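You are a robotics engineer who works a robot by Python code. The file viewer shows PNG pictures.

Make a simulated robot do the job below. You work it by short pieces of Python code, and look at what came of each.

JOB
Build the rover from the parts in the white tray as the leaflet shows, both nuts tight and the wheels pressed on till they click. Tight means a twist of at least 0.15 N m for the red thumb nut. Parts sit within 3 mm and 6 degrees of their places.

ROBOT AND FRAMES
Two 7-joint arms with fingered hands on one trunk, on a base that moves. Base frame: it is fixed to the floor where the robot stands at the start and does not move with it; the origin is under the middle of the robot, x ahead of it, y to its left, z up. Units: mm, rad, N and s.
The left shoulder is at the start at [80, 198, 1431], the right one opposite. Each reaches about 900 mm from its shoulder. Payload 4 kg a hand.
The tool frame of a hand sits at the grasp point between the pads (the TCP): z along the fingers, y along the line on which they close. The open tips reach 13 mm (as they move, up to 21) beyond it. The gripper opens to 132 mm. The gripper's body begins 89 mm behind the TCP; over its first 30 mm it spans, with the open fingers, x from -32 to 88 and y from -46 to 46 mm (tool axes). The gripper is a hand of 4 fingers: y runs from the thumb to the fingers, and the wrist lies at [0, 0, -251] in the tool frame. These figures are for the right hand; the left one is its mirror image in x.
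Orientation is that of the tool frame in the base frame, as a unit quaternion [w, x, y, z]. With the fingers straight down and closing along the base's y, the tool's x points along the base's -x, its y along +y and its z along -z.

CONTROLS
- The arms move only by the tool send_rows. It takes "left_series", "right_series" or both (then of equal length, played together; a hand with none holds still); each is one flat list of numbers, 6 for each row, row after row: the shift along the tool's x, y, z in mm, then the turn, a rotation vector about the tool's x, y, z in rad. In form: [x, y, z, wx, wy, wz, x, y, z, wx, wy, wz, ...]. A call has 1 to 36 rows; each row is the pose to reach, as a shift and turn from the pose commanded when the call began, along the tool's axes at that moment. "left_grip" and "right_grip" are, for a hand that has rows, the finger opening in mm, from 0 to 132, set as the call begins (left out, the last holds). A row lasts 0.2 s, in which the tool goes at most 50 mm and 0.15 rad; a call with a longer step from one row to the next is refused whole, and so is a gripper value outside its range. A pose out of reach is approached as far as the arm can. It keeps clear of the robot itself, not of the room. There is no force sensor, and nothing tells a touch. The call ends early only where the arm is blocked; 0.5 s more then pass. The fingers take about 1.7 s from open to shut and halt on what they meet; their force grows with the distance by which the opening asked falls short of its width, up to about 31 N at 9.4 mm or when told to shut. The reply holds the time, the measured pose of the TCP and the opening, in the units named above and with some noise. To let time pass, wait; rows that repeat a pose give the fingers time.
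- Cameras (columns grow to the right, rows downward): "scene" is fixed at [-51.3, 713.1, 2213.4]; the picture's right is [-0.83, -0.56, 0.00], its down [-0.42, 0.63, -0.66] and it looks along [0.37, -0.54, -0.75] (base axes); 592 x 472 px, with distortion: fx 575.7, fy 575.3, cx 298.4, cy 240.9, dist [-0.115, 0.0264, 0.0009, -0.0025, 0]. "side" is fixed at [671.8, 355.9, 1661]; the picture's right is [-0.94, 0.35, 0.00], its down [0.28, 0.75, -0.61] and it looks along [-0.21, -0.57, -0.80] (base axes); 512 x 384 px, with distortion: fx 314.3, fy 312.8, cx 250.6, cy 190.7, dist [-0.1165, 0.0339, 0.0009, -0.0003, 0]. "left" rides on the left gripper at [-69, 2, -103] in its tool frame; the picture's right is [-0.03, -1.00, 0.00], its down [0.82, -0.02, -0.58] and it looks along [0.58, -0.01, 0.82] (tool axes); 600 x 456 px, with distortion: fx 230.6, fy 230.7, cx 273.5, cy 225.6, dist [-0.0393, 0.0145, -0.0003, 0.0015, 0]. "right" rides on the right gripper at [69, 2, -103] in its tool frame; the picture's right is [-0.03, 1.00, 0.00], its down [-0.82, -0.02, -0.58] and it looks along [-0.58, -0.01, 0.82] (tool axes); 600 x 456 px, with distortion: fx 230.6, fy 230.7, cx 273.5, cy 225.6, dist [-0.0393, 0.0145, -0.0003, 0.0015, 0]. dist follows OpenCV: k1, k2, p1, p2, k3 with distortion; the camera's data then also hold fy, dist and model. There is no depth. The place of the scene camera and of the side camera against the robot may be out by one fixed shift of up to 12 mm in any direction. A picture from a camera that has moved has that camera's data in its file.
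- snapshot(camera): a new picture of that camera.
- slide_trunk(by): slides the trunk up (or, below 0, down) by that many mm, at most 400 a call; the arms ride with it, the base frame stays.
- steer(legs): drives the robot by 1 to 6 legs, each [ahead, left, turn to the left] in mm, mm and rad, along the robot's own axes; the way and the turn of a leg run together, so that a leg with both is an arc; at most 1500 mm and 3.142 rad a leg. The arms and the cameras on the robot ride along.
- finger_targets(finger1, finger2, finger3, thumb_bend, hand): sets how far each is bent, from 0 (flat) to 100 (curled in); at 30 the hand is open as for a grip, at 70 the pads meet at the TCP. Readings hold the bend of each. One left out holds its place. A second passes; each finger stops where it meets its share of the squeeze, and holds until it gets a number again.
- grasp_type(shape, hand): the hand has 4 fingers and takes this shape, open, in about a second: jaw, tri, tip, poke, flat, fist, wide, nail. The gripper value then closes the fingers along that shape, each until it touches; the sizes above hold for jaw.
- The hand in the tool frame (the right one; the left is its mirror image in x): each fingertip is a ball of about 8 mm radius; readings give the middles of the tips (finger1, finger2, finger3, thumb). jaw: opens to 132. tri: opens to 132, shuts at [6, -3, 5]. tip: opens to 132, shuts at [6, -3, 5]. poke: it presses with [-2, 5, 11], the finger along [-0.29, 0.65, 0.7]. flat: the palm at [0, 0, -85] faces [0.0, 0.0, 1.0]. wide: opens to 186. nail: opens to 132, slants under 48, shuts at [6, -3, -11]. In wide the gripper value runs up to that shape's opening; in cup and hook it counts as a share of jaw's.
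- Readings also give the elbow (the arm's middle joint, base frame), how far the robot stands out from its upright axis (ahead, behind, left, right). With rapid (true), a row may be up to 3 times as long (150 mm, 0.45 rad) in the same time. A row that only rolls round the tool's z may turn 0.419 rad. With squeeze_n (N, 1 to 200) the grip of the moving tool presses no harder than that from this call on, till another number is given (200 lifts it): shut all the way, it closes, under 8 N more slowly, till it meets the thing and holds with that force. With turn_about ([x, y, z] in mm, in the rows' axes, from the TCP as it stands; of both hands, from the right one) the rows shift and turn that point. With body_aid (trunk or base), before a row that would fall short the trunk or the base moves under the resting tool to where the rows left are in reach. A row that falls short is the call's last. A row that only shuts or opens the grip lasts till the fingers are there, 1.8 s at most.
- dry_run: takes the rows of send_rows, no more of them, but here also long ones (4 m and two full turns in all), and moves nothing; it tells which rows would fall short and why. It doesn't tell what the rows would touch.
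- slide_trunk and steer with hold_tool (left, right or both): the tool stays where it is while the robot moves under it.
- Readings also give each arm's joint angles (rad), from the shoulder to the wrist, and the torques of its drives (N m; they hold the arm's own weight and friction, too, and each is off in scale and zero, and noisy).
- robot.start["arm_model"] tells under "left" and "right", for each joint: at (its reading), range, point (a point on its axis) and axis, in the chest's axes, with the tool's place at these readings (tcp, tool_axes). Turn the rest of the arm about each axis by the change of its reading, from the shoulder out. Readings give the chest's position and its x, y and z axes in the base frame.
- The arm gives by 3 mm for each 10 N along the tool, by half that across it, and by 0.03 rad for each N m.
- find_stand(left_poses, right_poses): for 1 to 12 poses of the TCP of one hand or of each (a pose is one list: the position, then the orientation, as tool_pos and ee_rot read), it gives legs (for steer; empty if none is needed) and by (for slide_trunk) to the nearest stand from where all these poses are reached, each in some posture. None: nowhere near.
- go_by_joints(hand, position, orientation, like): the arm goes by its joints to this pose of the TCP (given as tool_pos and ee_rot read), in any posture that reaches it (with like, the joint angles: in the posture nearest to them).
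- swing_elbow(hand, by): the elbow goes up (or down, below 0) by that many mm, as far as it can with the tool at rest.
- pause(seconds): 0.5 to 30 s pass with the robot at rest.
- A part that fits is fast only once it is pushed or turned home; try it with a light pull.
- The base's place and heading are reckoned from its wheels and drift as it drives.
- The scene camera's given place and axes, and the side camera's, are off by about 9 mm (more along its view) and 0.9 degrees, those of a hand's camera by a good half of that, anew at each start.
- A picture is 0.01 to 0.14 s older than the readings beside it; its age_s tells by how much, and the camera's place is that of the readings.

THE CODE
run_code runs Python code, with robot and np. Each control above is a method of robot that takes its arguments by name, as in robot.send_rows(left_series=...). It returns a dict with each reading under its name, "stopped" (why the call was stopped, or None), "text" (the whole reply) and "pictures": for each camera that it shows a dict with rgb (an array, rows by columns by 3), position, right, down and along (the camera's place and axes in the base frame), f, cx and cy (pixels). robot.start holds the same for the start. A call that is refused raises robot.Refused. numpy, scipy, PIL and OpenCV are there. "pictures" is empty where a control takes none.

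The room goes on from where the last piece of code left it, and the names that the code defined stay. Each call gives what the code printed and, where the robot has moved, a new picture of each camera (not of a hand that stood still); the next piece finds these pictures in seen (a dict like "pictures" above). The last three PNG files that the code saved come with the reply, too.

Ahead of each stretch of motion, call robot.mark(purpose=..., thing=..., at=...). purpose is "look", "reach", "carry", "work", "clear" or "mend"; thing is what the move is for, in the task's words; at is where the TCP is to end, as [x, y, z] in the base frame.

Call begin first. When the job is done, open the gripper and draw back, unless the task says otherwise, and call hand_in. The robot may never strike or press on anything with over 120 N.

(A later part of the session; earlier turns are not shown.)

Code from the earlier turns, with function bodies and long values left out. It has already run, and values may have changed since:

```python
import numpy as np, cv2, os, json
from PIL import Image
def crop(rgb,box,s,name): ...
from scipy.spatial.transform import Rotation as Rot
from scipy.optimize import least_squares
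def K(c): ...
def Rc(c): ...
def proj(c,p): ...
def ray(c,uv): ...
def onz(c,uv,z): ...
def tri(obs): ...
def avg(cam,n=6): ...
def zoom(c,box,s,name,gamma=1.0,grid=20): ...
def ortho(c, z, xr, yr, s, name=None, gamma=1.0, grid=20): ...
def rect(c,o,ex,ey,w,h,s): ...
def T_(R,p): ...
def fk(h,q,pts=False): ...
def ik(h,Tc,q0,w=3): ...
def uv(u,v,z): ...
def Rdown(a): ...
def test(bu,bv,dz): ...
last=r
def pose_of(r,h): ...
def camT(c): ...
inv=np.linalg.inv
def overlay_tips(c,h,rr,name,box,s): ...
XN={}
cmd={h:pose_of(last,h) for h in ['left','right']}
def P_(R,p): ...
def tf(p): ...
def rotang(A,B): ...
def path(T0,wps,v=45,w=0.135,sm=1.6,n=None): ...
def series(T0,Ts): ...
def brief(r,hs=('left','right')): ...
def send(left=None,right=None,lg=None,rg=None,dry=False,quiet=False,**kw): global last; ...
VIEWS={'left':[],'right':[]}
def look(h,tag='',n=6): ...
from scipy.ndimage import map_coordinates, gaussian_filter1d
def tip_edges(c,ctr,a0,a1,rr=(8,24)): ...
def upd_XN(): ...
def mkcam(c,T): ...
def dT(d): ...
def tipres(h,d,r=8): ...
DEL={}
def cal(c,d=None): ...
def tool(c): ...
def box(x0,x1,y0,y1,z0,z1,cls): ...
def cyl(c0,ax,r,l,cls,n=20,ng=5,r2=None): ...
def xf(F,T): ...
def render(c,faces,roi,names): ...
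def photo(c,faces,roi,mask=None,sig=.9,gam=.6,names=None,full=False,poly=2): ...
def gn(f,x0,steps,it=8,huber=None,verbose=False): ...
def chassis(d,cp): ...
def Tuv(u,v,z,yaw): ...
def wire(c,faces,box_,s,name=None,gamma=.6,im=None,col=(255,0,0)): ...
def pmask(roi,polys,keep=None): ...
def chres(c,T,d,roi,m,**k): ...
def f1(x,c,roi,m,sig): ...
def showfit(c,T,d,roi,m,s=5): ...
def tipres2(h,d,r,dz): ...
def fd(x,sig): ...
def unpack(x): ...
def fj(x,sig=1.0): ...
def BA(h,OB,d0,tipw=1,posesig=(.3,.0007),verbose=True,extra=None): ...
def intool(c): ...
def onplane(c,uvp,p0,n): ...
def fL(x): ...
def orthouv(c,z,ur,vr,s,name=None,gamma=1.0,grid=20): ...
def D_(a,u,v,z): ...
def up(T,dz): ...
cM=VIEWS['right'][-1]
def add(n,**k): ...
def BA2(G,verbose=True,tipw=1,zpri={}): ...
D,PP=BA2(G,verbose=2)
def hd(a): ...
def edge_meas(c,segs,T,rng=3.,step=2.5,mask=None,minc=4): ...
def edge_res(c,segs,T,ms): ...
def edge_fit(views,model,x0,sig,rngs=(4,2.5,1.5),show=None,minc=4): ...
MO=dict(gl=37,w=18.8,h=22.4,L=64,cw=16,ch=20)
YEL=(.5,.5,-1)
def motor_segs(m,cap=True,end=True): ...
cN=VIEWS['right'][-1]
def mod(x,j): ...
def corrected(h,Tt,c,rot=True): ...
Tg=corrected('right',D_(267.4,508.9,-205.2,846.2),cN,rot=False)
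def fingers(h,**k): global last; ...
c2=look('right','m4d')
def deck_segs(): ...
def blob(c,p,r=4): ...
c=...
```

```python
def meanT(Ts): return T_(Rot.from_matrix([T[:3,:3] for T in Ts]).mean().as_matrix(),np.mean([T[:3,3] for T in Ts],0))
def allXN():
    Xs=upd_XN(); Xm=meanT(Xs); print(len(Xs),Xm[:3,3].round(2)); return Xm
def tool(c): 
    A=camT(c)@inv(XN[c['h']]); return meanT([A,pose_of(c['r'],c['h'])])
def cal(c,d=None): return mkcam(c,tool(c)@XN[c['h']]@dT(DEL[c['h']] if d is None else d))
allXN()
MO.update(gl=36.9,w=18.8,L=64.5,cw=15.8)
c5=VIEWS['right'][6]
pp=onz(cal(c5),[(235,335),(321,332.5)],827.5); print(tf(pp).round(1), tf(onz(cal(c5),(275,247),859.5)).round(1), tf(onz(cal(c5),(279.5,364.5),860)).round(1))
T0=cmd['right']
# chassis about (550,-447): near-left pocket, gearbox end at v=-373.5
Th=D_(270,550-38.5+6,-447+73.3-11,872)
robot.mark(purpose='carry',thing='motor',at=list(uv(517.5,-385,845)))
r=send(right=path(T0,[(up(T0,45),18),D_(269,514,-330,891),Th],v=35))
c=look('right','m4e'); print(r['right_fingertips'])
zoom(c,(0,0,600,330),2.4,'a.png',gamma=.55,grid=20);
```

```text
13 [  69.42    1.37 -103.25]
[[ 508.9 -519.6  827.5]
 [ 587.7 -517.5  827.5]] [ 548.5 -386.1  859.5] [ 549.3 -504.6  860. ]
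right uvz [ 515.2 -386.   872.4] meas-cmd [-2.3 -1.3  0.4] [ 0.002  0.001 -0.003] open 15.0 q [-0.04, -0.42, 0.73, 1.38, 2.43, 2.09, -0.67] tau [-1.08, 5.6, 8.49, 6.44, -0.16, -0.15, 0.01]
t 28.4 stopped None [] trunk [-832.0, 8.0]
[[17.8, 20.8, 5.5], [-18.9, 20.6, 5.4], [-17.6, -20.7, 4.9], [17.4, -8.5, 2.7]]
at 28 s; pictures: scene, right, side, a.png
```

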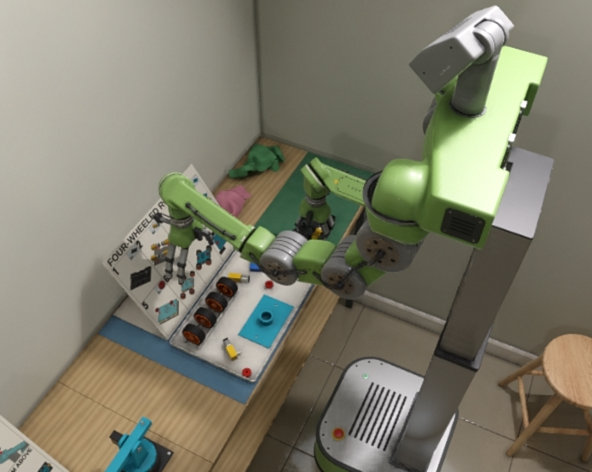

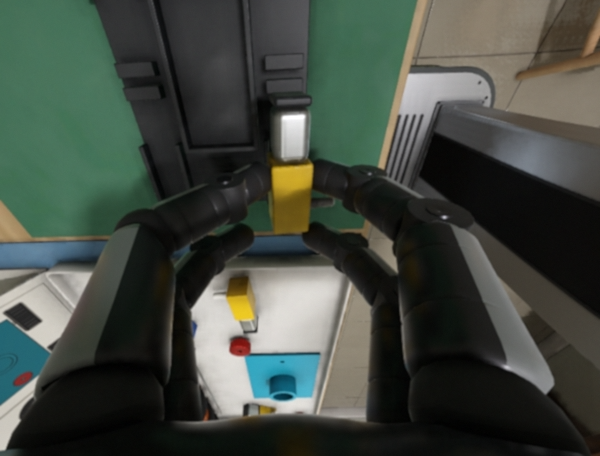

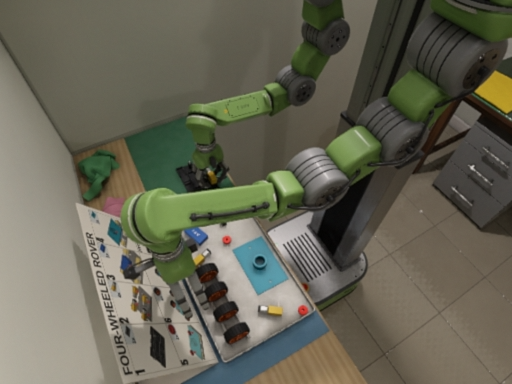

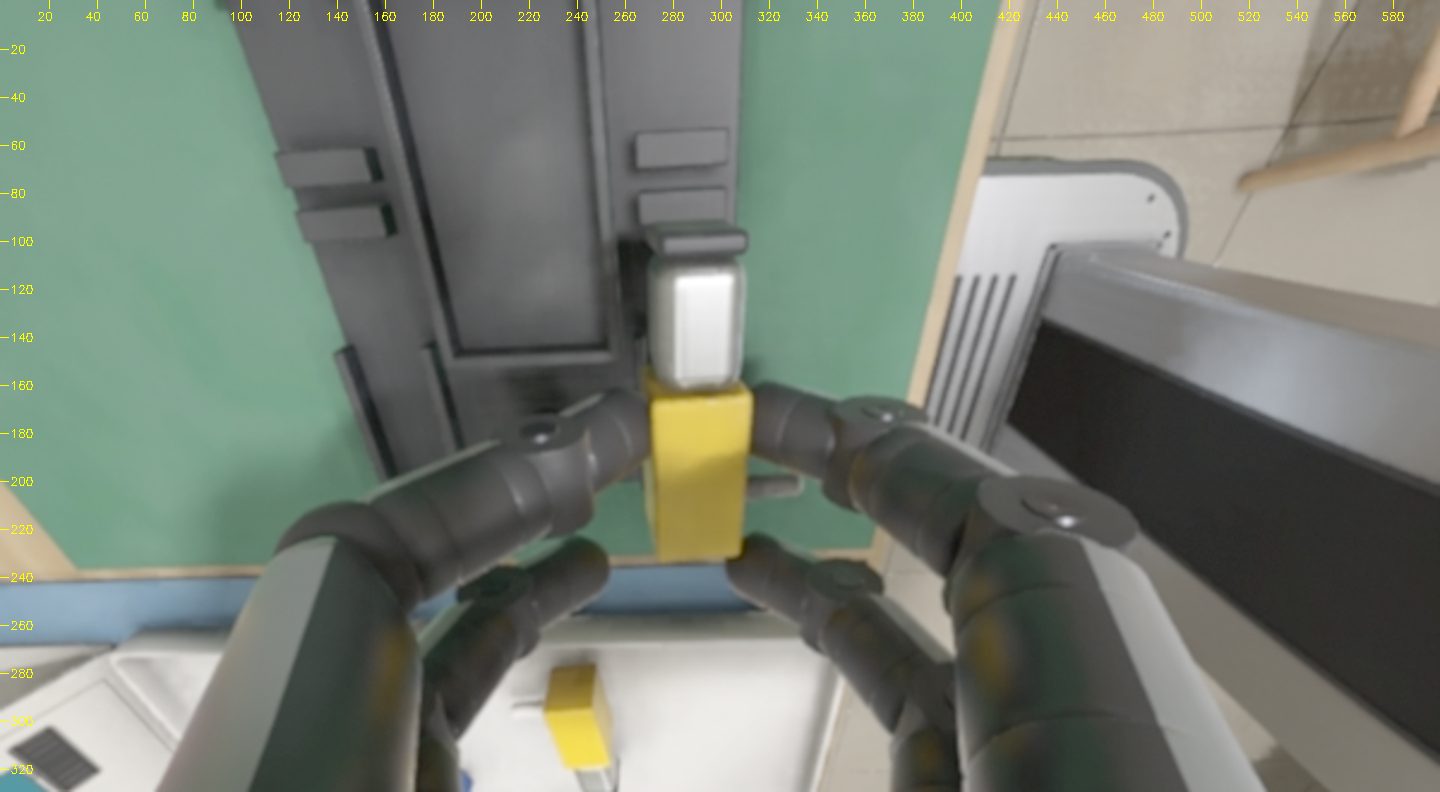

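```python
cP=VIEWS['right'][-1]
zoom(cP,(100,30,340,210),6,'a.png',gamma=.5,grid=10)
zoom(cP,(245,80,345,245),7,'b.png',gamma=.7,grid=10);
```

```text
at 28 s; pictures: a.png, b.png
```

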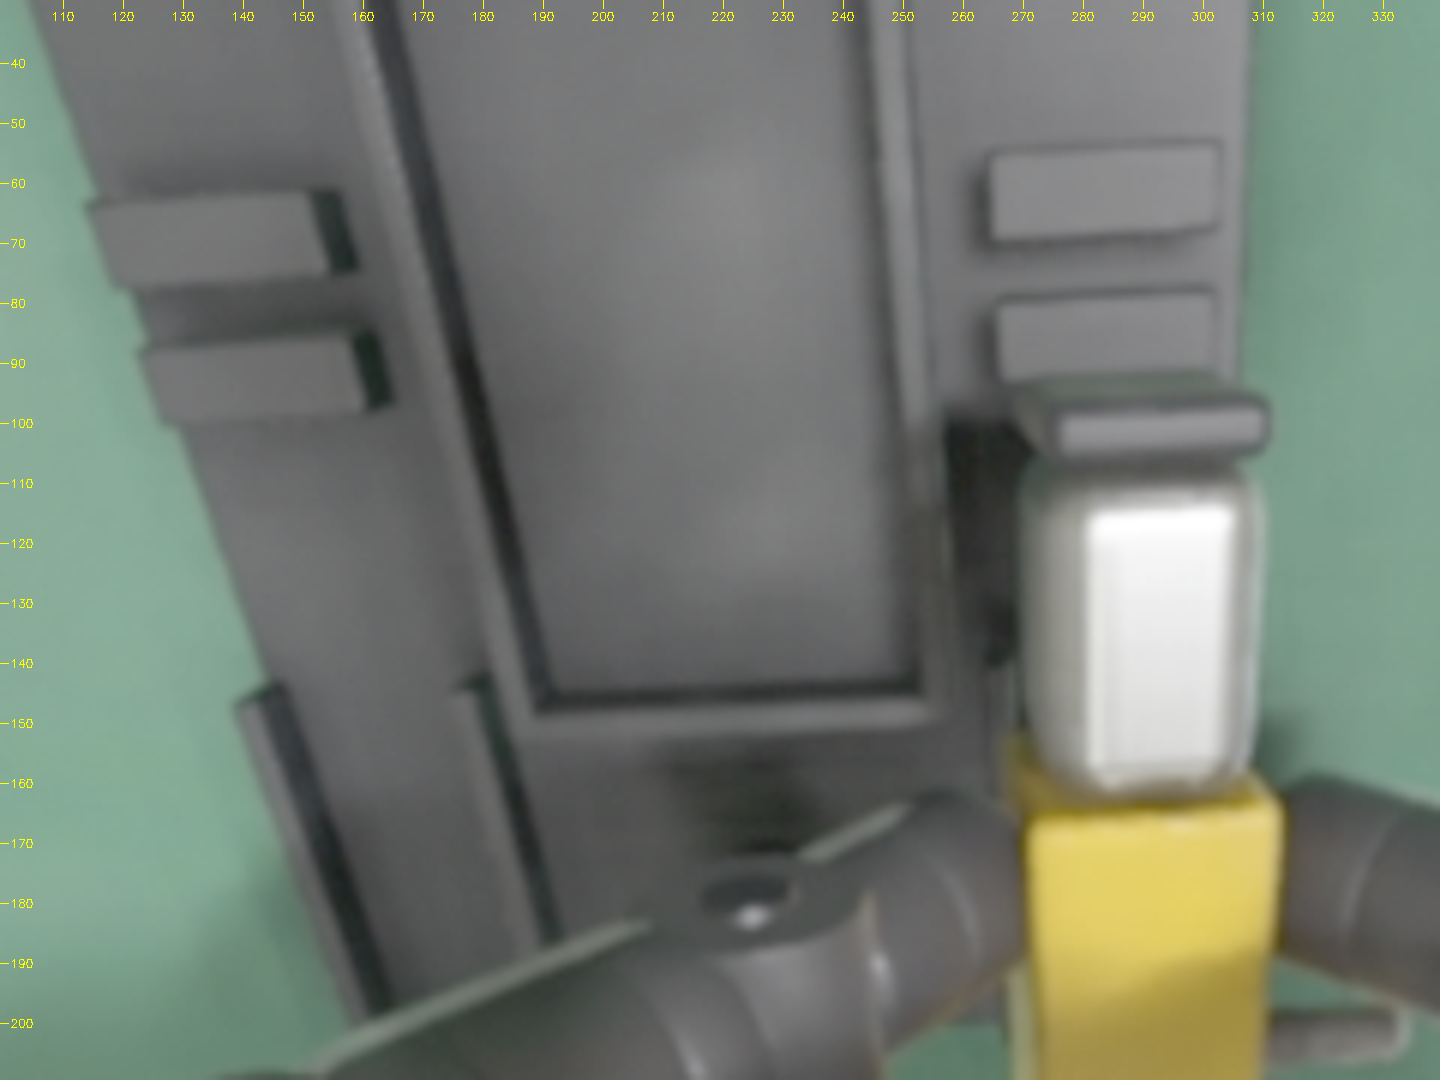

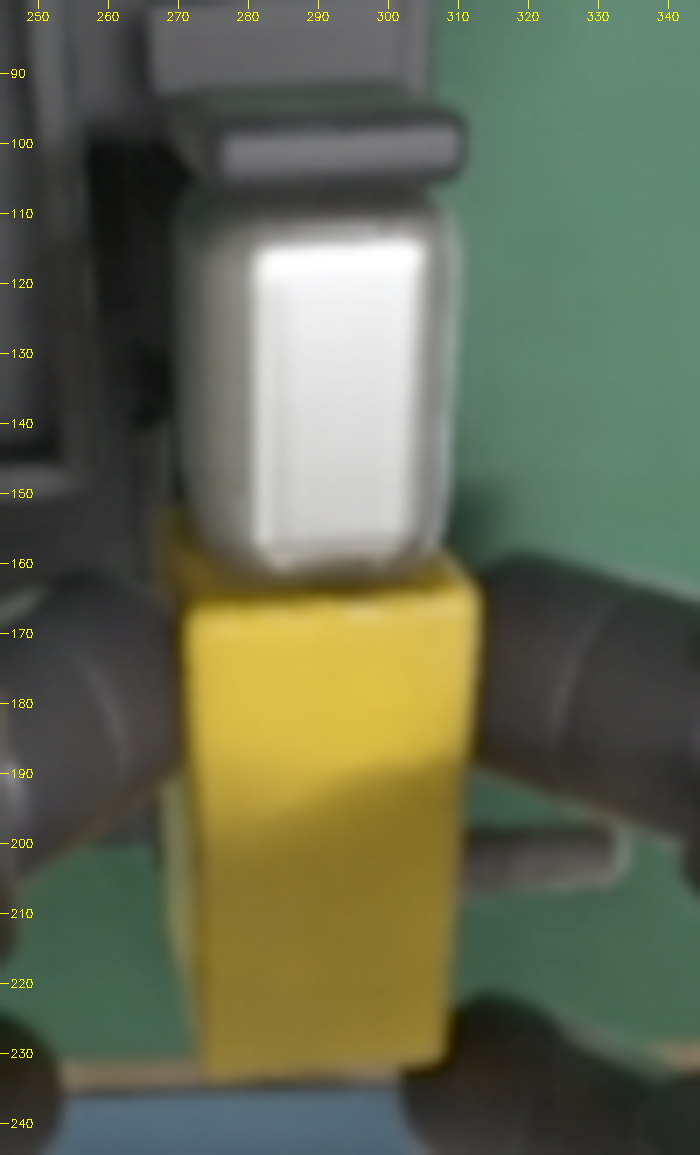

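```python
CH=dict(L=77,W=51,h=8,yo=48.3,yi=28.7,rt=3,xe=73.7,xs=34,xc=8.3,xc2=1.8,yc0=29.5,yc1=47.5,bx=34.5,by=18,bt=3,px=60,pr=6,ph=23,sr=2.5,sh=37,t=3.5)
keys=list(CH)
def ch_boxes(d):
    g=type('o',(),d); B=[(-g.L,g.L,-g.W,g.W,-g.t,0)]
    for sx in(-1,1):
        for sy in(-1,1):
            B+=[(sx*g.xs,sx*(g.xe+g.rt),sy*g.yo,sy*(g.yo+g.rt),0,g.h),(sx*g.xs,sx*(g.xe+g.rt),sy*(g.yi-g.rt),sy*g.yi,0,g.h),(sx*g.xe,sx*(g.xe+g.rt),sy*g.yi,sy*g.yo,0,g.h),(sx*g.xc2,sx*g.xc,sy*g.yc0,sy*g.yc1,0,g.h)]
        B+=[(sx*g.bx,sx*(g.bx+g.bt),-g.by-g.bt,g.by+g.bt,0,g.h),(-g.bx,g.bx,sx*g.by,sx*(g.by+g.bt),0,g.h)]
        B+=[(sx*g.px-g.pr,sx*g.px+g.pr,-g.pr,g.pr,0,g.ph),(sx*g.px-g.sr,sx*g.px+g.sr,-g.sr,g.sr,0,g.sh)]
    return np.array(B)
def ch_edges(d):
    g=type('o',(),d); E=[]   # (p0,p1,face normal, kind)
    def face(p0,p1,n):
        E.append(((*p0,g.h),(*p1,g.h),n,'t')); E.append(((*p0,0),(*p1,0),n,'b'))
    for sx in(-1,1):
        for sy in(-1,1):
            a,b=sx*(g.xs+1),sx*(g.xe-1)
            face((a,sy*g.yo),(b,sy*g.yo),(0,-sy,0)); face((a,sy*g.yi),(b,sy*g.yi),(0,sy,0))
            E.append(((a,sy*(g.yo+g.rt),g.h),(b,sy*(g.yo+g.rt),g.h),(0,sy,0),'t')); face((a+sx*4,sy*(g.yi-g.rt)),(b,sy*(g.yi-g.rt)),(0,-sy,0))
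            face((sx*g.xe,sy*(g.yi+2)),(sx*g.xe,sy*(g.yo-2)),(-sx,0,0)); E.append(((sx*(g.xe+g.rt),sy*g.yi,g.h),(sx*(g.xe+g.rt),sy*g.yo,g.h),(sx,0,0),'t'))
            face((sx*g.xc,sy*(g.yc0+1)),(sx*g.xc,sy*(g.yc1-1)),(sx,0,0)); face((sx*g.xc2,sy*(g.yc0+1)),(sx*g.xc2,sy*(g.yc1-1)),(-sx,0,0))
            face((sx*(g.xc2+1),sy*g.yc0),(sx*(g.xc-1),sy*g.yc0),(0,-sy,0)); face((sx*(g.xc2+1),sy*g.yc1),(sx*(g.xc-1),sy*g.yc1),(0,sy,0))
            face((sx*g.xs,sy*(g.yo+.8)),(sx*g.xs,sy*(g.yo+g.rt-.8)),(-sx,0,0)); face((sx*g.xs,sy*(g.yi-.8)),(sx*g.xs,sy*(g.yi-g.rt+.8)),(-sx,0,0))
        face((sx*g.bx,-g.by+2),(sx*g.bx,g.by-2),(-sx,0,0)); face((sx*(g.bx+g.bt),-g.by),(sx*(g.bx+g.bt),g.by),(sx,0,0))
        face((-g.bx+2,sx*g.by),(g.bx-2,sx*g.by),(0,-sx,0)); face((-g.bx+2,sx*(g.by+g.bt)),(g.bx-2,sx*(g.by+g.bt)),(0,sx,0))
        E.append(((-g.xs+2,sx*g.W,0),(g.xs-2,sx*g.W,0),(0,sx,0),'p')); E.append(((sx*g.L,-22,0),(sx*g.L,22,0),(sx,0,0),'p'))
    return E
def occluded(P,cp,B):
    lo=np.minimum(B[:,0::2],B[:,1::2])+.05; hi=np.maximum(B[:,0::2],B[:,1::2])-.05; D=cp-P; D=np.where(np.abs(D)<1e-9,1e-9,D)
    t1=(lo[None]-P[:,None])/D[:,None]; t2=(hi[None]-P[:,None])/D[:,None]
    tn=np.minimum(t1,t2).max(2); tx=np.maximum(t1,t2).min(2); return ((tn<tx)&(tx>0)&(tn<1)).any(1)
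def ch_select(c,T,d,extraB=None):
    cp=(inv(T)@np.r_[c['position'],1])[:3]; B=ch_boxes(d); sel=[]
    if extraB is not None and len(extraB): B=np.vstack([B,extraB])
    for i,(a,b,n,k) in enumerate(ch_edges(d)):
        a,b,n=np.array(a,float),np.array(b,float),np.array(n,float); m=(a+b)/2; vis=n@(cp-m)>0
        pp=proj(c,np.array([a,b,[*m[:2],0],[*m[:2],d['h']]])@T[:3,:3].T+T[:3,3]); tg=pp[1]-pp[0]; tg/=np.linalg.norm(tg)+1e-9; dd=pp[3]-pp[2]; hp=abs(tg[0]*dd[1]-tg[1]*dd[0])
        if k=='b' and (not vis or hp<3): continue
        if k=='t' and vis and hp<2.2 and hp>.8: continue
        ts=np.linspace(0,1,9); oc=occluded(a+np.outer(ts,b-a),cp,B)
        if oc.all(): continue
        ok=np.where(~oc)[0]; runs=np.split(ok,np.where(np.diff(ok)>1)[0]+1)
        for r_ in runs:
            if len(r_)>1: sel.append((i,ts[r_[0]],ts[r_[-1]]))
    return sel
def ch_segs(d,sel):
    E=ch_edges(d); return [(np.array(E[i][0])*(1-a)+np.array(E[i][1])*a,np.array(E[i][0])*(1-b)+np.array(E[i][1])*b) for i,a,b in sel]
def finger_chain(tip,thumb=False):
    s=np.sign(tip[1]) or 1; y=abs(tip[1])
    h1=(np.interp(y,[4.8,17.7,74,101],[21.5,32.9,67.5,84]),np.interp(y,[4.8,17.7,74,101],[-12.9,-14.4,-20.7,-33])); h2=(np.interp(y,[4.8,17.7,74,101],[36.9,44.8,56.8,62]),np.interp(y,[4.8,17.7,74,101],[-40.1,-43.8,-48.4,-54]))
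    return np.array([tip,[tip[0],s*h1[0],h1[1]],[tip[0],s*h2[0],h2[1]],[tip[0],s*32,-88]])
def fmask(c,extra=(),grow=2.0):
    ct=intool(c); m=np.ones((456,600),np.uint8)
    for tip in c['r'][c['h']+'_fingertips']:
        ch=finger_chain(tip); rad=[8.5,12.5,14,15]
        for k in range(3):
            for t in np.linspace(0,1,12):
                p=ch[k]*(1-t)+ch[k+1]*t; r_=rad[k]*(1-t)+rad[k+1]*t+grow*.5; d=p-ct['position']; dist=np.linalg.norm(d)
                if (d@ct['along'])<r_+5: continue
                d/=dist; a=np.cross(d,[1,0,0]);a/=np.linalg.norm(a);b=np.cross(d,a); an=np.linspace(0,6.283,16)
                q=p+r_*(np.outer(np.cos(an),a)+np.outer(np.sin(an),b)); cv2.fillPoly(m,[np.int32(np.clip(proj(ct,q),-2000,2000))],0)
    m[330:,:200]=0; m[330:,365:]=0; m[410:]=0
    for p in extra: cv2.fillPoly(m,[np.int32(p)],0)
    return m>0
VR=VIEWS['right']
vws=[(cal(VR[i]),fmask(VR[i],ex_)) for i,ex_ in [(2,()),(3,()),(4,()),(6,()),(11,[[(254,88),(316,88),(316,240),(264,240),(262,140),(255,135)]])]]
T0s=[Tuv(553,-663.7,823.5,np.pi/2)]*3+[Tuv(548.7,-445.5,823.5,np.pi/2+.01)]*2
def modA(x,j,sels,dims=True):
    T=T0s[j]@dT(x[6*j:6*j+6]); d=dict(zip(keys,x[30:])); return ch_segs(d,sels[j]),T
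sels=[ch_select(vws[j][0],T0s[j],CH) for j in range(5)]
x=np.r_[np.zeros(30),[CH[k] for k in keys]]
sg=np.r_[[1.5,1.5,1,.004,.004,.02]*5,[.001]*len(keys)]
x=edge_fit(vws,lambda x,j:modA(x,j,sels),x,sg,rngs=(3.5,2.5,1.8),minc=1.2)
x1=x.copy(); x1[:30]=0; T0s=[T0s[j]@dT(x[6*j:6*j+6]) for j in range(5)]
sg=np.r_[[1,1,.7,.003,.003,.01]*5,[.001 if k in('px','pr','ph','sr','sh','t') else 1 for k in keys]]
x=edge_fit(vws,lambda x,j:modA(x,j,sels),x1,sg,rngs=(2,1.5,1.2),minc=1.2)
print({k:round(float(v),2) for k,v in zip(keys,x[30:])})
Tf=[T0s[j]@dT(x[6*j:6*j+6]) for j in range(5)]
for T in Tf: print(tf(T[:3,3]).round(1),Rot.from_matrix(Tuv(0,0,0,np.pi/2)[:3,:3].T@T[:3,:3]).as_rotvec().round(4))
CHn=dict(zip(keys,x[30:]))
_=edge_fit([vws[4]],lambda y,j:(ch_segs(CHn,sels[4]),Tf[4]@dT(y)),np.zeros(6),[.01]*3+[1e-4]*3,rngs=(1.2,),show='a.png',minc=1.2)
_=edge_fit([vws[2]],lambda y,j:(ch_segs(CHn,sels[2]),Tf[2]@dT(y)),np.zeros(6),[.01]*3+[1e-4]*3,rngs=(1.2,),show='b.png',minc=1.2)
```

```text
edge n 1448 med|r| px 0.33 x [-2.908, -1.522, -4.046, 0.017, 0.029, -0.004, 0.892, -0.898, 0.294, 0.017, 0.006, -0.016, 2.236, -0.987, 1.881, -0.001, -0.006, 0.015, -3.187, -0.164, -0.255, 0.001, -0.014, 0.0, 1.188, 0.057, -0.957, -0.046, 0.013, -0.005, 77.0, 51.0, 8.0, 48.3, 28.7, 3.0, 73.7, 34.0, 8.3, 1.8, 29.5, 47.5, 34.5, 18.0, 3.0, 60.0, 6.0, 23.0, 2.5, 37.0, 3.5] sd [0.221, 0.079, 0.316, 0.004, 0.002, 0.002, 0.26, 0.082, 0.351, 0.004, 0.003, 0.002, 0.188, 0.094, 0.193, 0.002, 0.002, 0.001, 0.406, 0.163, 0.34, 0.002, 0.003, 0.003, 0.036, 0.036, 0.091, 0.002, 0.002, 0.001, 0.001, 0.001, 0.001, 0.001, 0.001, 0.001, 0.001, 0.001, 0.001, 0.001, 0.001, 0.001, 0.001, 0.001, 0.001, 0.001, 0.001, 0.001, 0.001, 0.001, 0.001]
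edge n 1405 med|r| px 0.21 x [0.627, 0.085, 0.908, 0.012, -0.003, -0.005, -0.211, -0.033, -0.397, 0.002, 0.003, 0.0, 0.474, -0.292, 0.572, 0.001, -0.004, -0.005, -0.958, -0.782, -0.203, 0.006, -0.004, -0.011, 0.143, -0.052, -0.244, 0.004, -0.005, 0.004, 77.029, 51.165, 7.444, 48.757, 28.975, 2.4, 73.606, 33.863, 8.237, 2.475, 29.466, 48.678, 34.459, 18.296, 2.781, 60.0, 6.0, 23.0, 2.5, 37.0, 3.5] sd [0.484, 0.09, 0.703, 0.004, 0.003, 0.002, 0.429, 0.081, 0.502, 0.003, 0.003, 0.001, 0.418, 0.039, 0.366, 0.002, 0.002, 0.001, 0.562, 0.142, 0.468, 0.003, 0.004, 0.003, 0.04, 0.1, 0.456, 0.003, 0.003, 0.001, 0.242, 0.162, 0.08, 0.149, 0.102, 0.076, 0.266, 0.171, 0.045, 0.037, 0.115, 0.17, 0.116, 0.074, 0.038, 0.001, 0.001, 0.001, 0.001, 0.001, 0.001]
{'L': 77.03, 'W': 51.16, 'h': 7.44, 'yo': 48.76, 'yi': 28.98, 'rt': 2.4, 'xe': 73.61, 'xs': 33.86, 'xc': 8.24, 'xc2': 2.48, 'yc0': 29.47, 'yc1': 48.68, 'bx': 34.46, 'by': 18.3, 'bt': 2.78, 'px': 60.0, 'pr': 6.0, 'ph': 23.0, 'sr': 2.5, 'sh': 37.0, 't': 3.5}
[ 554.5 -666.   820.3] [ 0.029   0.0266 -0.0087]
[ 553.9 -663.   823.4] [ 0.0192  0.0093 -0.0159]
[ 554.3 -661.   826. ] [-0.0004 -0.0098  0.01  ]
[ 549.7 -449.6  823. ] [ 0.0066 -0.0182 -0.0006]
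[ 548.7 -444.2  822.3] [-0.0421  0.0074  0.0091]
edge n 455 med|r| px 0.08 x [-0.001, 0.001, -0.0, 0.0, -0.0, 0.0] sd [0.009, 0.008, 0.01, 0.0, 0.0, 0.0]
edge n 319 med|r| px 0.2 x [0.001, 0.001, -0.001, 0.0, -0.0, -0.0] sd [0.01, 0.01, 0.01, 0.0, 0.0, 0.0]
at 28 s; pictures: a.png, b.png
```

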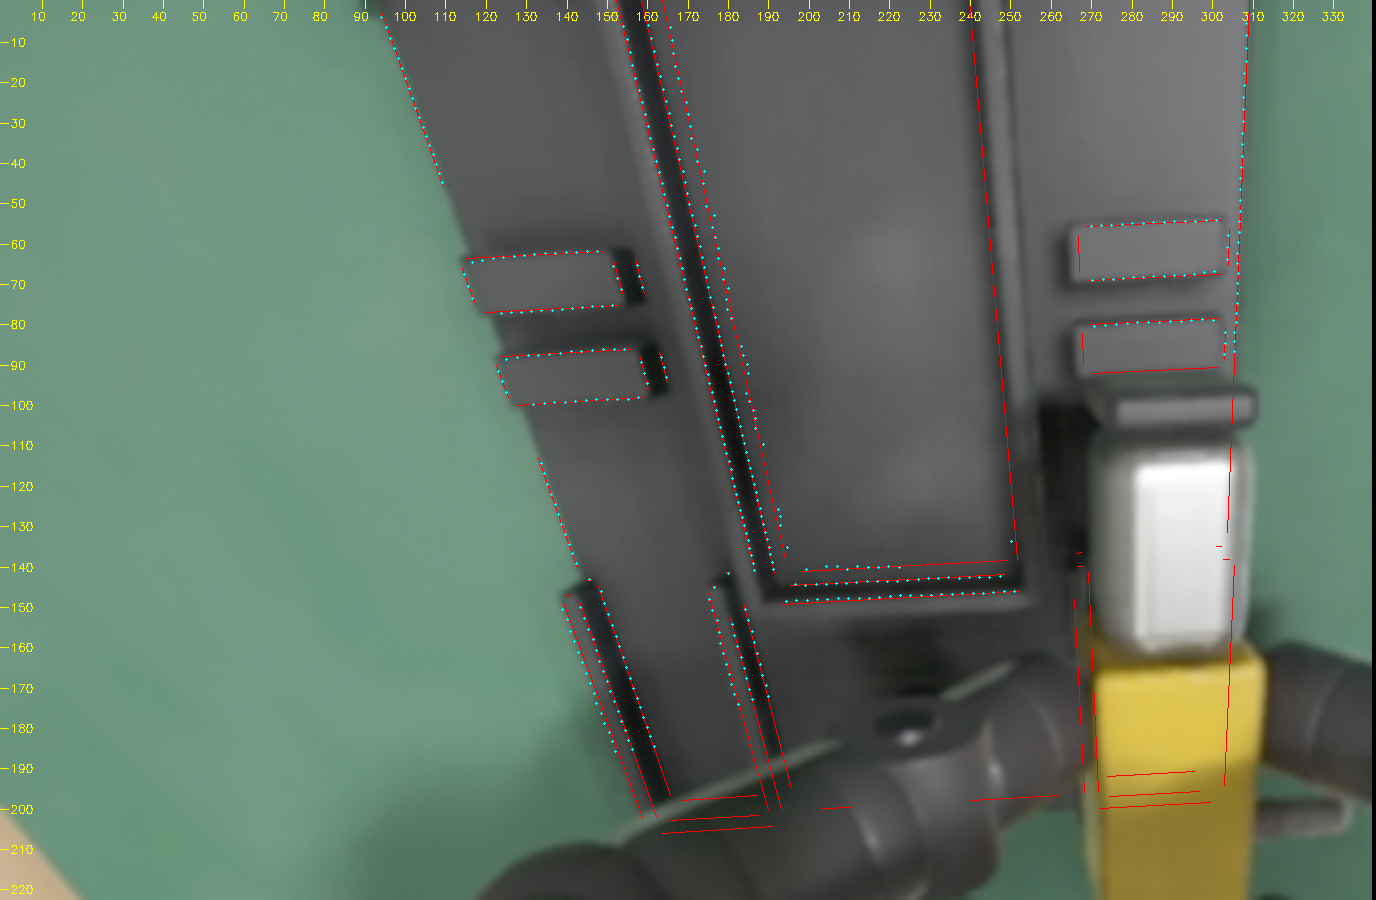

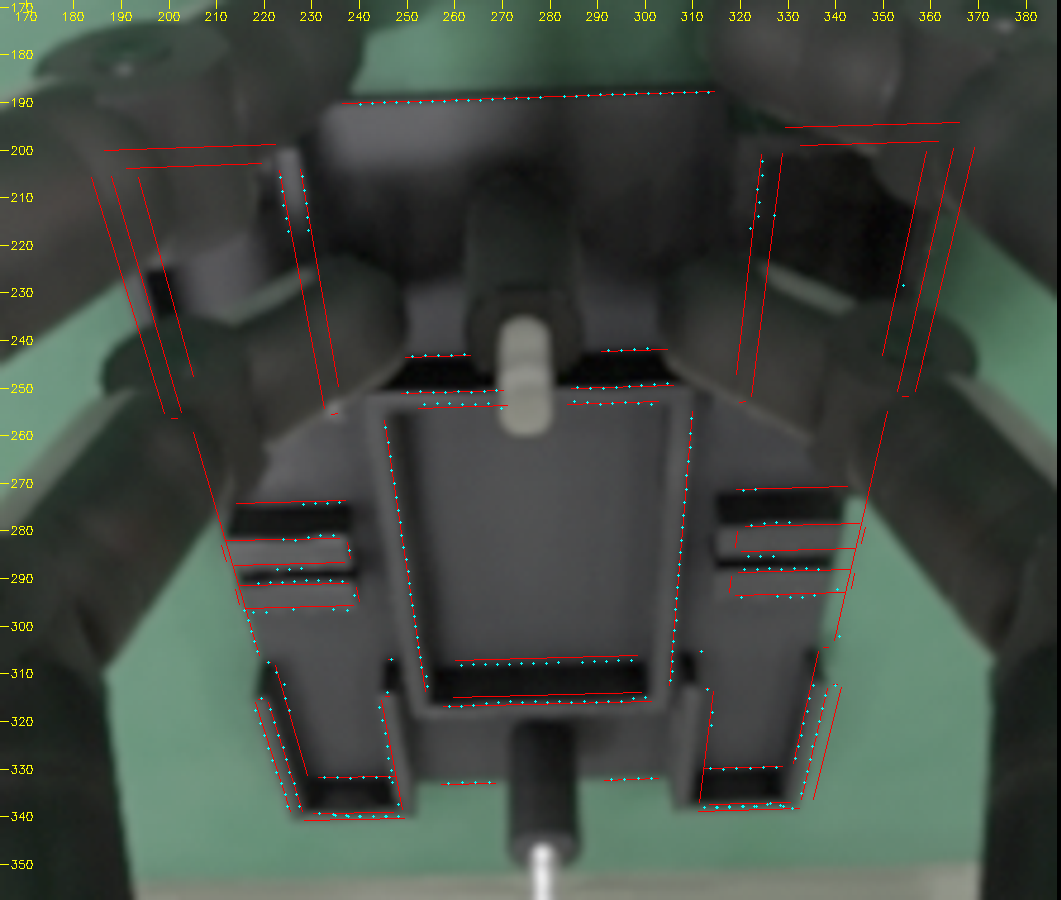

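```python
LUM=(.33,.34,.33); GRN=(-1,1,0)
def edge_meas(c,segs,T,rng=3.,step=2.5,mask=None,minc=4):
    img=c['rgb'].astype(np.float32); out=[]; R,t0=T[:3,:3],T[:3,3]
    for si,sg in enumerate(segs):
        a,b=np.array(sg[0],float),np.array(sg[1],float); pa,pb=proj(c,np.array([a,b])@R.T+t0)
        n=max(1,int(min(np.linalg.norm(pb-pa),500)/step)); t=(np.arange(n)+.5)/n; Pm=a+np.outer(t,b-a)
        p=proj(c,Pm@R.T+t0); tg=proj(c,(Pm+(b-a)*1e-3)@R.T+t0)-p; tg/=np.linalg.norm(tg,axis=1,keepdims=True); nr=np.c_[-tg[:,1],tg[:,0]]
        pol=None
        if len(sg)>3: pol=np.sign(((proj(c,(Pm+.1*np.array(sg[3]))@R.T+t0)-p)*nr).sum(1))
        s=np.arange(-rng-2,rng+2.01,.125)
        for k in range(n):
            if not(3<p[k,0]<596 and 3<p[k,1]<452): continue
            if mask is not None and not mask[int(p[k,1]+.5),int(p[k,0]+.5)]: continue
            q=p[k]+np.array([-1,0,1])[:,None,None]*tg[k]+s[None,:,None]*nr[k]
            pr=cv2.remap(img,q[...,0].astype(np.float32),q[...,1].astype(np.float32),cv2.INTER_CUBIC).mean(0)
            if len(sg)>2 and sg[2] is not None:
                g=gaussian_filter1d(pr@np.array(sg[2],float),4,order=1)*8; g=np.abs(g) if pol is None else g*pol[k]
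            else: g=np.linalg.norm(gaussian_filter1d(pr,4,axis=0,order=1),axis=1)*8
            g=g[16:-16]; i=np.argmax(g)
            if i in(0,len(g)-1) or g[i]<minc: continue
            out.append((si,t[k],nr[k],p[k]+nr[k]*s[16+i],g[i]))
    return out
def ch_select(c,T,d,extraB=None):
    cp=(inv(T)@np.r_[c['position'],1])[:3]; B=ch_boxes(d); sel=[]
    if extraB is not None and len(extraB): B=np.vstack([B,extraB])
    for i,(a,b,n,k) in enumerate(ch_edges(d)):
        a,b,n=np.array(a,float),np.array(b,float),np.array(n,float); m=(a+b)/2; vis=n@(cp-m)>0
        w_=np.array([a,b,[*m[:2],0],[*m[:2],d['h']]])@T[:3,:3].T+T[:3,3]
        if ((w_-c['position'])@c['along']).min()<25: continue
        pp=proj(c,w_); tg=pp[1]-pp[0]; tg/=np.linalg.norm(tg)+1e-9; dd=pp[3]-pp[2]; hp=abs(tg[0]*dd[1]-tg[1]*dd[0])
        if k=='b' and (not vis or hp<2.8): continue
        if k=='t' and vis and .8<hp<2.2: continue
        if k=='p' and vis: continue
        fl=m+(m-cp)*(m[2]/(cp[2]-m[2]))+n*.7; onmat=(abs(fl[0])>d['L'] or abs(fl[1])>d['W']) and not vis
        col,br=(GRN,n) if onmat else (LUM,n if k=='b' else -n)
        ts=np.linspace(0,1,9); oc=occluded(a+np.outer(ts,b-a),cp,B)
        if oc.all(): continue
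        ok=np.where(~oc)[0]
        for r_ in np.split(ok,np.where(np.diff(ok)>1)[0]+1):
            if len(r_)>1: sel.append((i,ts[r_[0]],ts[r_[-1]],col,br))
    return sel
def ch_segs(d,sel):
    E=ch_edges(d); return [(np.array(E[i][0])*(1-a)+np.array(E[i][1])*a,np.array(E[i][0])*(1-b)+np.array(E[i][1])*b,col,br) for i,a,b,col,br in sel]
pk=[(113.8,63.3),(151,61),(155,75),(118.3,77.5),(122,87.7),(158,85),(161,98.3),(126,100.3),(264.3,54.7),(303.3,53),(302.3,67.5),(264.7,69.6),(265.6,79.8),(302.2,77.5),(188.5,149),(253,145.7)]
print(tf(onz(cal(cP),pk,831.3))[:,:2].round(1).tolist())
CH.update(xc=8.3,xc2=2.2,yc0=29,yc1=48,rt=2.7,h=7.8)
T0s=[Tuv(553,-663.7,823.5,np.pi/2)]*3+[Tuv(548.7,-445.5,823.5,np.pi/2+.01)]*2
sels=[ch_select(vws[j][0],T0s[j],CH) for j in range(5)]
x=np.r_[np.zeros(30),[CH[k] for k in keys]]
sg=np.r_[[1.5,1.5,.3,.0006,.0006,.02]*5,[.001]*len(keys)]
x=edge_fit(vws,lambda x,j:modA(x,j,sels),x,sg,rngs=(4,3,2),minc=1.2)
x1=x.copy(); x1[:30]=0; T0s=[T0s[j]@dT(x[6*j:6*j+6]) for j in range(5)]
sg=np.r_[[1,1,.3,.0006,.0006,.01]*5,[.001 if k in('px','pr','ph','sr','sh','t') else 1 for k in keys]]
x=edge_fit(vws,lambda x,j:modA(x,j,sels),x1,sg,rngs=(2.5,2,1.5),minc=1.2)
print({k:round(float(v),2) for k,v in zip(keys,x[30:])})
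Tf=[T0s[j]@dT(x[6*j:6*j+6]) for j in range(5)]
def prT(T,ref=np.pi/2): return (tf(T[:3,3]).round(2).tolist(),Rot.from_matrix(Tuv(0,0,0,ref)[:3,:3].T@T[:3,:3]).as_rotvec().round(4).tolist())
for T in Tf: print(prT(T))
CHn=dict(zip(keys,x[30:]))
_=edge_fit([vws[4]],lambda y,j:(ch_segs(CHn,sels[4]),Tf[4]@dT(y)),np.zeros(6),[.01]*3+[1e-4]*3,rngs=(1.5,),show='a.png',minc=1.2)
_=edge_fit([vws[2]],lambda y,j:(ch_segs(CHn,sels[2]),Tf[2]@dT(y)),np.zeros(6),[.01]*3+[1e-4]*3,rngs=(1.5,),show='b.png',minc=1.2)
```

```text
[[597.0, -452.1], [577.6, -452.3], [577.5, -446.3], [597.2, -446.0], [597.1, -441.3], [577.3, -441.8], [577.5, -435.5], [597.3, -435.3], [520.1, -453.0], [500.7, -453.2], [500.9, -447.1], [520.2, -446.7], [519.9, -442.2], [500.7, -442.7], [568.8, -407.4], [529.0, -408.1]]
edge n 1247 med|r| px 0.26 x [-0.448, -0.265, -0.179, 0.0, 0.003, 0.009, 0.218, 0.866, -0.218, -0.0, 0.008, 0.013, -0.382, 0.143, -0.418, -0.0, 0.004, 0.01, -2.396, -0.488, 0.874, 0.0, -0.025, -0.004, 1.368, 0.093, 1.179, 0.0, 0.011, -0.002, 77.0, 51.0, 7.8, 48.3, 28.7, 2.7, 73.7, 34.0, 8.3, 2.2, 29.0, 48.0, 34.5, 18.0, 3.0, 60.0, 6.0, 23.0, 2.5, 37.0, 3.5] sd [0.151, 0.057, 0.199, 0.001, 0.002, 0.001, 0.211, 0.075, 0.235, 0.001, 0.002, 0.001, 0.183, 0.046, 0.149, 0.001, 0.001, 0.001, 0.458, 0.235, 0.388, 0.001, 0.003, 0.004, 0.039, 0.039, 0.087, 0.001, 0.002, 0.001, 0.001, 0.001, 0.001, 0.001, 0.001, 0.001, 0.001, 0.001, 0.001, 0.001, 0.001, 0.001, 0.001, 0.001, 0.001, 0.001, 0.001, 0.001, 0.001, 0.001, 0.001]
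edge n 1653 med|r| px 0.17 x [-0.545, -0.127, -0.146, 0.0, -0.01, 0.001, -0.256, -0.096, 0.792, -0.0, -0.017, -0.002, 0.097, -0.035, 0.891, 0.0, -0.014, -0.0, 1.996, 0.277, -0.047, -0.0, 0.011, 0.004, -0.043, -0.065, 0.079, 0.003, -0.007, 0.001, 77.399, 51.028, 7.682, 48.209, 28.441, 2.741, 74.208, 33.532, 8.188, 2.387, 28.844, 47.936, 36.078, 20.038, 2.713, 60.0, 6.0, 23.0, 2.5, 37.0, 3.5] sd [0.233, 0.049, 0.306, 0.001, 0.002, 0.001, 0.311, 0.076, 0.349, 0.001, 0.003, 0.002, 0.264, 0.038, 0.225, 0.001, 0.002, 0.001, 0.332, 0.093, 0.231, 0.001, 0.003, 0.002, 0.033, 0.053, 0.222, 0.002, 0.002, 0.001, 0.245, 0.083, 0.058, 0.086, 0.062, 0.054, 0.181, 0.139, 0.041, 0.036, 0.086, 0.134, 0.069, 0.035, 0.036, 0.001, 0.001, 0.001, 0.001, 0.001, 0.001]
{'L': 77.4, 'W': 51.03, 'h': 7.68, 'yo': 48.21, 'yi': 28.44, 'rt': 2.74, 'xe': 74.21, 'xs': 33.53, 'xc': 8.19, 'xc2': 2.39, 'yc0': 28.84, 'yc1': 47.94, 'bx': 36.08, 'by': 20.04, 'bt': 2.71, 'px': 60.0, 'pr': 6.0, 'ph': 23.0, 'sr': 2.5, 'sh': 37.0, 't': 3.5}
([553.4, -664.69, 823.18], [0.0003, -0.0069, 0.0097])
([552.23, -663.73, 824.08], [-0.0001, -0.0094, 0.0102])
([552.89, -663.98, 823.97], [0.0001, -0.0099, 0.0094])
([548.92, -445.9, 824.38], [0.0001, -0.0135, 0.0091])
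([548.66, -444.18, 824.76], [0.0035, 0.0037, 0.0096])
edge n 553 med|r| px 0.13 x [0.001, 0.0, 0.0, 0.0, -0.0, 0.0] sd [0.009, 0.008, 0.01, 0.0, 0.0, 0.0]
edge n 343 med|r| px 0.25 x [0.0, 0.0, -0.0, 0.0, -0.0, -0.0] sd [0.01, 0.01, 0.01, 0.0, 0.0, 0.0]
at 28 s; pictures: a.png, b.png
```

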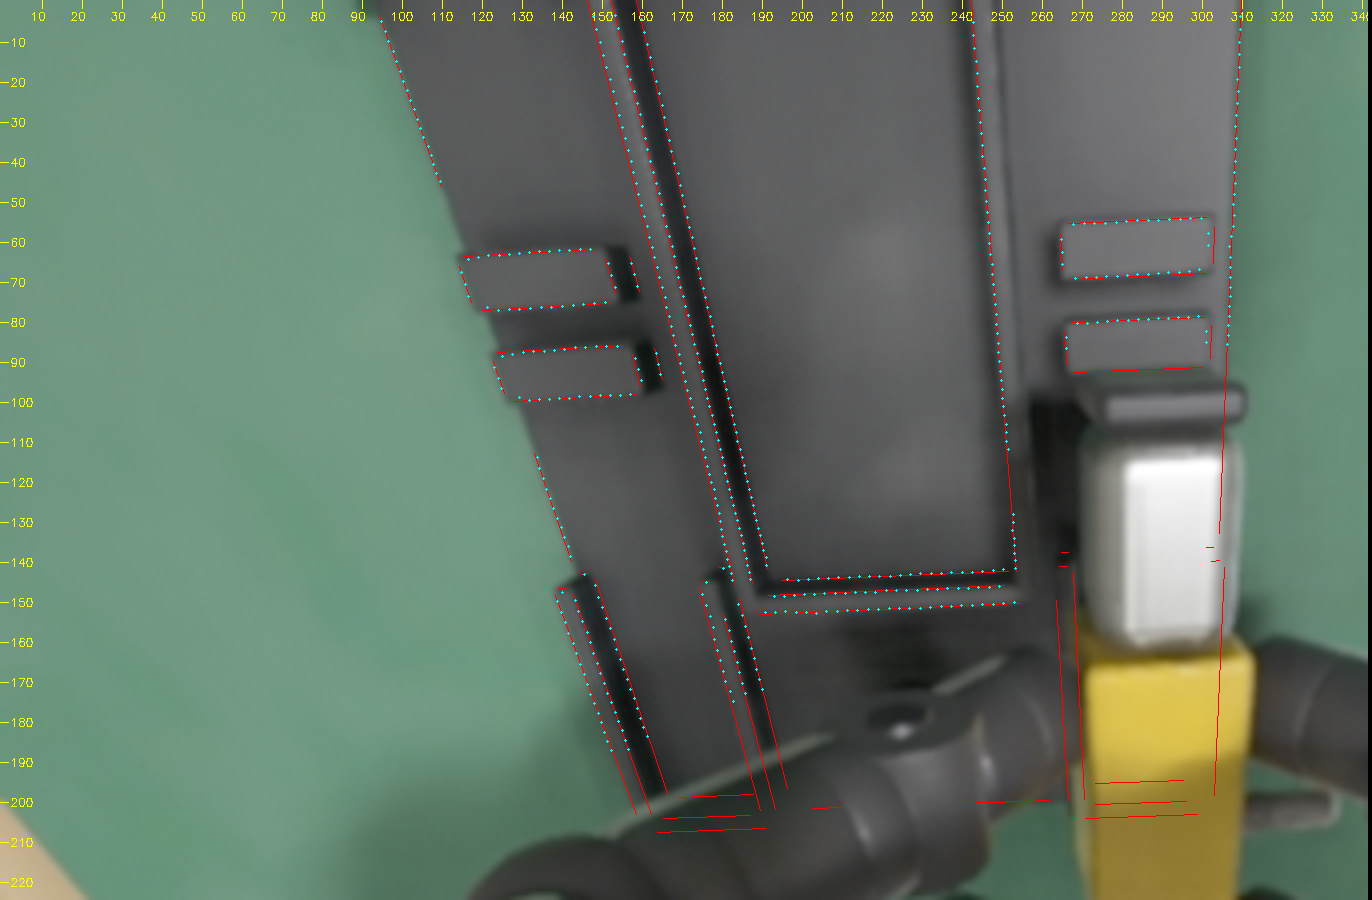

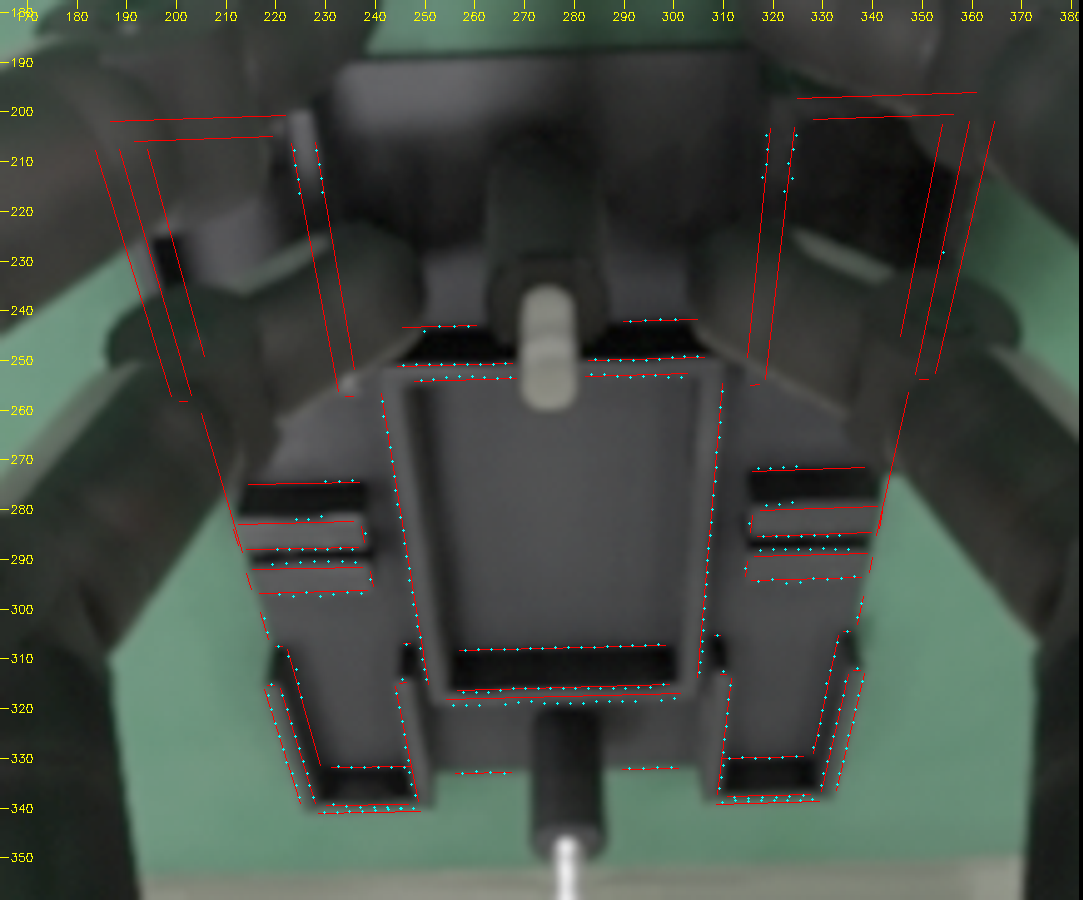

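```python
def edge_fit(views,model,x0,sig,rngs=(4,2.5,1.5),show=None,minc=4,xs=None,quiet=False,es=.6):
    x0=np.array(x0,float); x=x0.copy() if xs is None else np.array(xs,float); sig=np.array(sig,float)
    rob=lambda r:np.sign(r)*np.sqrt(np.log1p(r*r))
    for rg in rngs:
        MS=[edge_meas(c,*model(x,j),rng=rg,mask=m,minc=minc) for j,(c,m) in enumerate(views)]; k=max(.5,rg/3)
        f=lambda y:np.concatenate([rob(edge_res(c,*model(y,j),MS[j])/k)*k/es for j,(c,m) in enumerate(views) if MS[j]]+[(y-x0)/sig])
        s=least_squares(f,x,x_scale=sig); x=s.x
    sd=np.sqrt(np.diag(np.linalg.inv(s.jac.T@s.jac))); n=sum(map(len,MS))
    if not quiet: print('edge n',n,'med|r| px',round(float(np.median(np.abs(s.fun[:n]))*es),2),'x',np.round(x,3).tolist(),'sd',np.round(sd,3).tolist())
    if show:
        ims=[]
        for j,(c,m) in enumerate(views):
            segs,T=model(x,j); pp=proj(c,np.array([q for sg in segs for q in sg[:2]],float)@T[:3,:3].T+T[:3,3])
            b=(max(0,int(pp[:,0].min())-18),max(0,int(pp[:,1].min())-18),min(600,int(pp[:,0].max())+18),min(456,int(pp[:,1].max())+18)); sc=min(900/(b[3]-b[1]),1400/len(views)/(b[2]-b[0]),9)
            im=zoom(c,b,sc,None,gamma=.65,grid=10)
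            for k in range(0,len(pp),2): cv2.line(im,tuple(np.int32((pp[k]-b[:2]+.5)*sc)),tuple(np.int32((pp[k+1]-b[:2]+.5)*sc)),(255,0,0),1)
            for mm in MS[j]: cv2.circle(im,tuple(np.int32((mm[3]-b[:2]+.5)*sc)),1,(0,255,255),-1)
            ims.append(im)
        H=max(i.shape[0] for i in ims); Image.fromarray(np.hstack([np.pad(i,((0,H-i.shape[0]),(0,4),(0,0))) for i in ims])).save(show)
    return x
CH=dict(CHn); CH={k:float(v) for k,v in CH.items()}
def fit_ch(c,T0,extra=(),sig=(2,2,.7,.002,.002,.02),show=None,extraB=None,rngs=(3.5,2.5,1.8,1.5)):
    cc=cal(c); sel=ch_select(cc,T0,CH,extraB); S=ch_segs(CH,sel)
    x=edge_fit([(cc,fmask(c,extra))],lambda y,j:(S,T0@dT(y)),np.zeros(6),sig,rngs=rngs,show=show,minc=1.2); T=T0@dT(x); print('chassis',prT(T)); return T
Tch=fit_ch(cP,Tuv(548.66,-444.2,824,np.pi/2+.0096),[[(254,88),(316,88),(316,240),(264,240),(262,140),(255,135)]])
# motor reference: flat on the floor in m4c
mk=['gl','w','L','cw','ch','cl','h']
MO.update(cl=2.6)
def msegs_can(m,side=0):
    w,h,gl,L,cw,ch,cl=m['w']/2,m['h']/2,m['gl'],m['L'],m['cw']/2,m['ch']/2,m['cl']
    S=[((-1.5,w,h),(-gl+1.5,w,h),None),((-1.5,-w,h),(-gl+1.5,-w,h),None),((-gl,-w+2,h),(-gl,w-2,h),LUM,(1,0,0)),((0,-w+2,h),(0,w-2,h),YEL,(-1,0,0)),
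       ((-L+.7,-cw+2,ch),(-L+.7,cw-2,ch),LUM,(1,0,0)),((-L+cl,-cw+2,ch),(-L+cl,cw-2,ch),LUM,(-1,0,0)),((-L,-cw+2.5,-ch),(-L,cw-2.5,-ch),None),
       ((-L+1,cw,ch-.5),(-L+2.4,cw,ch-.5),None),((-L+1,-cw,ch-.5),(-L+2.4,-cw,ch-.5),None)]
    if side: S+=[((-1.5,side*w,-h),(-14,side*w,-h),YEL,(0,0,1)),((-gl,side*w,-h+1),(-gl,side*w,h-6),YEL,(1,0,0))]
    return S
c9=VR[9]
def mod(x,j): return msegs_can(dict(zip(mk,x[4:]))),Tuv(x[0],x[1],x[2]-11.2,np.radians(x[3]))
x=edge_fit([(cal(c9),None)],mod,[510,-193.8,846.3,87.3]+[MO[k] for k in mk],[2,2,.3,2,.4,.3,1,1,.5,1,.01],rngs=(3,2,1.5),show='a.png',minc=2)
M9=dict(zip(mk,x[4:])); T9=inv(tool(c9))@mod(x,0)[1]; print(T9[:3,3].round(2),Rot.from_matrix(T9[:3,:3]).as_rotvec())
T0m=dT([0,6,0,0,0,0])@T9
x=edge_fit([(intool(cP),None)],lambda y,j:(msegs_can(M9,-1),T0m@dT(y)),np.zeros(6),[1,2,.7,.1,.03,.03],xs=[0,0,0,-.08,0,0],rngs=(5,3,2,1.5),show='b.png',minc=2)
Tm=T0m@dT(x); print(Tm.round(3))
```

```text
edge n 529 med|r| px 0.13 x [0.032, -0.006, 0.671, 0.002, 0.001, 0.001] sd [0.032, 0.034, 0.097, 0.001, 0.002, 0.001]
chassis ([548.67, -444.17, 824.67], [0.0017, 0.001, 0.0101])
edge n 102 med|r| px 0.22 x [510.51, -192.902, 846.409, 87.132, 37.122, 18.884, 64.748, 15.114, 20.279, 2.711, 22.4] sd [0.105, 0.235, 0.28, 0.254, 0.176, 0.105, 0.222, 0.569, 0.471, 0.096, 0.01]
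[-12.13  -0.4   11.16] [-0.0080562   3.13827557  0.0078201 ]
edge n 105 med|r| px 0.21 x [-0.045, 0.242, 1.033, -0.126, -0.003, 0.004] sd [0.073, 0.097, 0.32, 0.008, 0.005, 0.004]
[[-1.0000e+00 -1.0000e-03  6.0000e-03 -1.2083e+01]
 [-1.0000e-03  9.9100e-01  1.3100e-01  5.8450e+00]
 [-6.0000e-03  1.3100e-01 -9.9100e-01  1.0127e+01]
 [ 0.0000e+00  0.0000e+00  0.0000e+00  1.0000e+00]]
at 28 s; pictures: a.png, b.png
```

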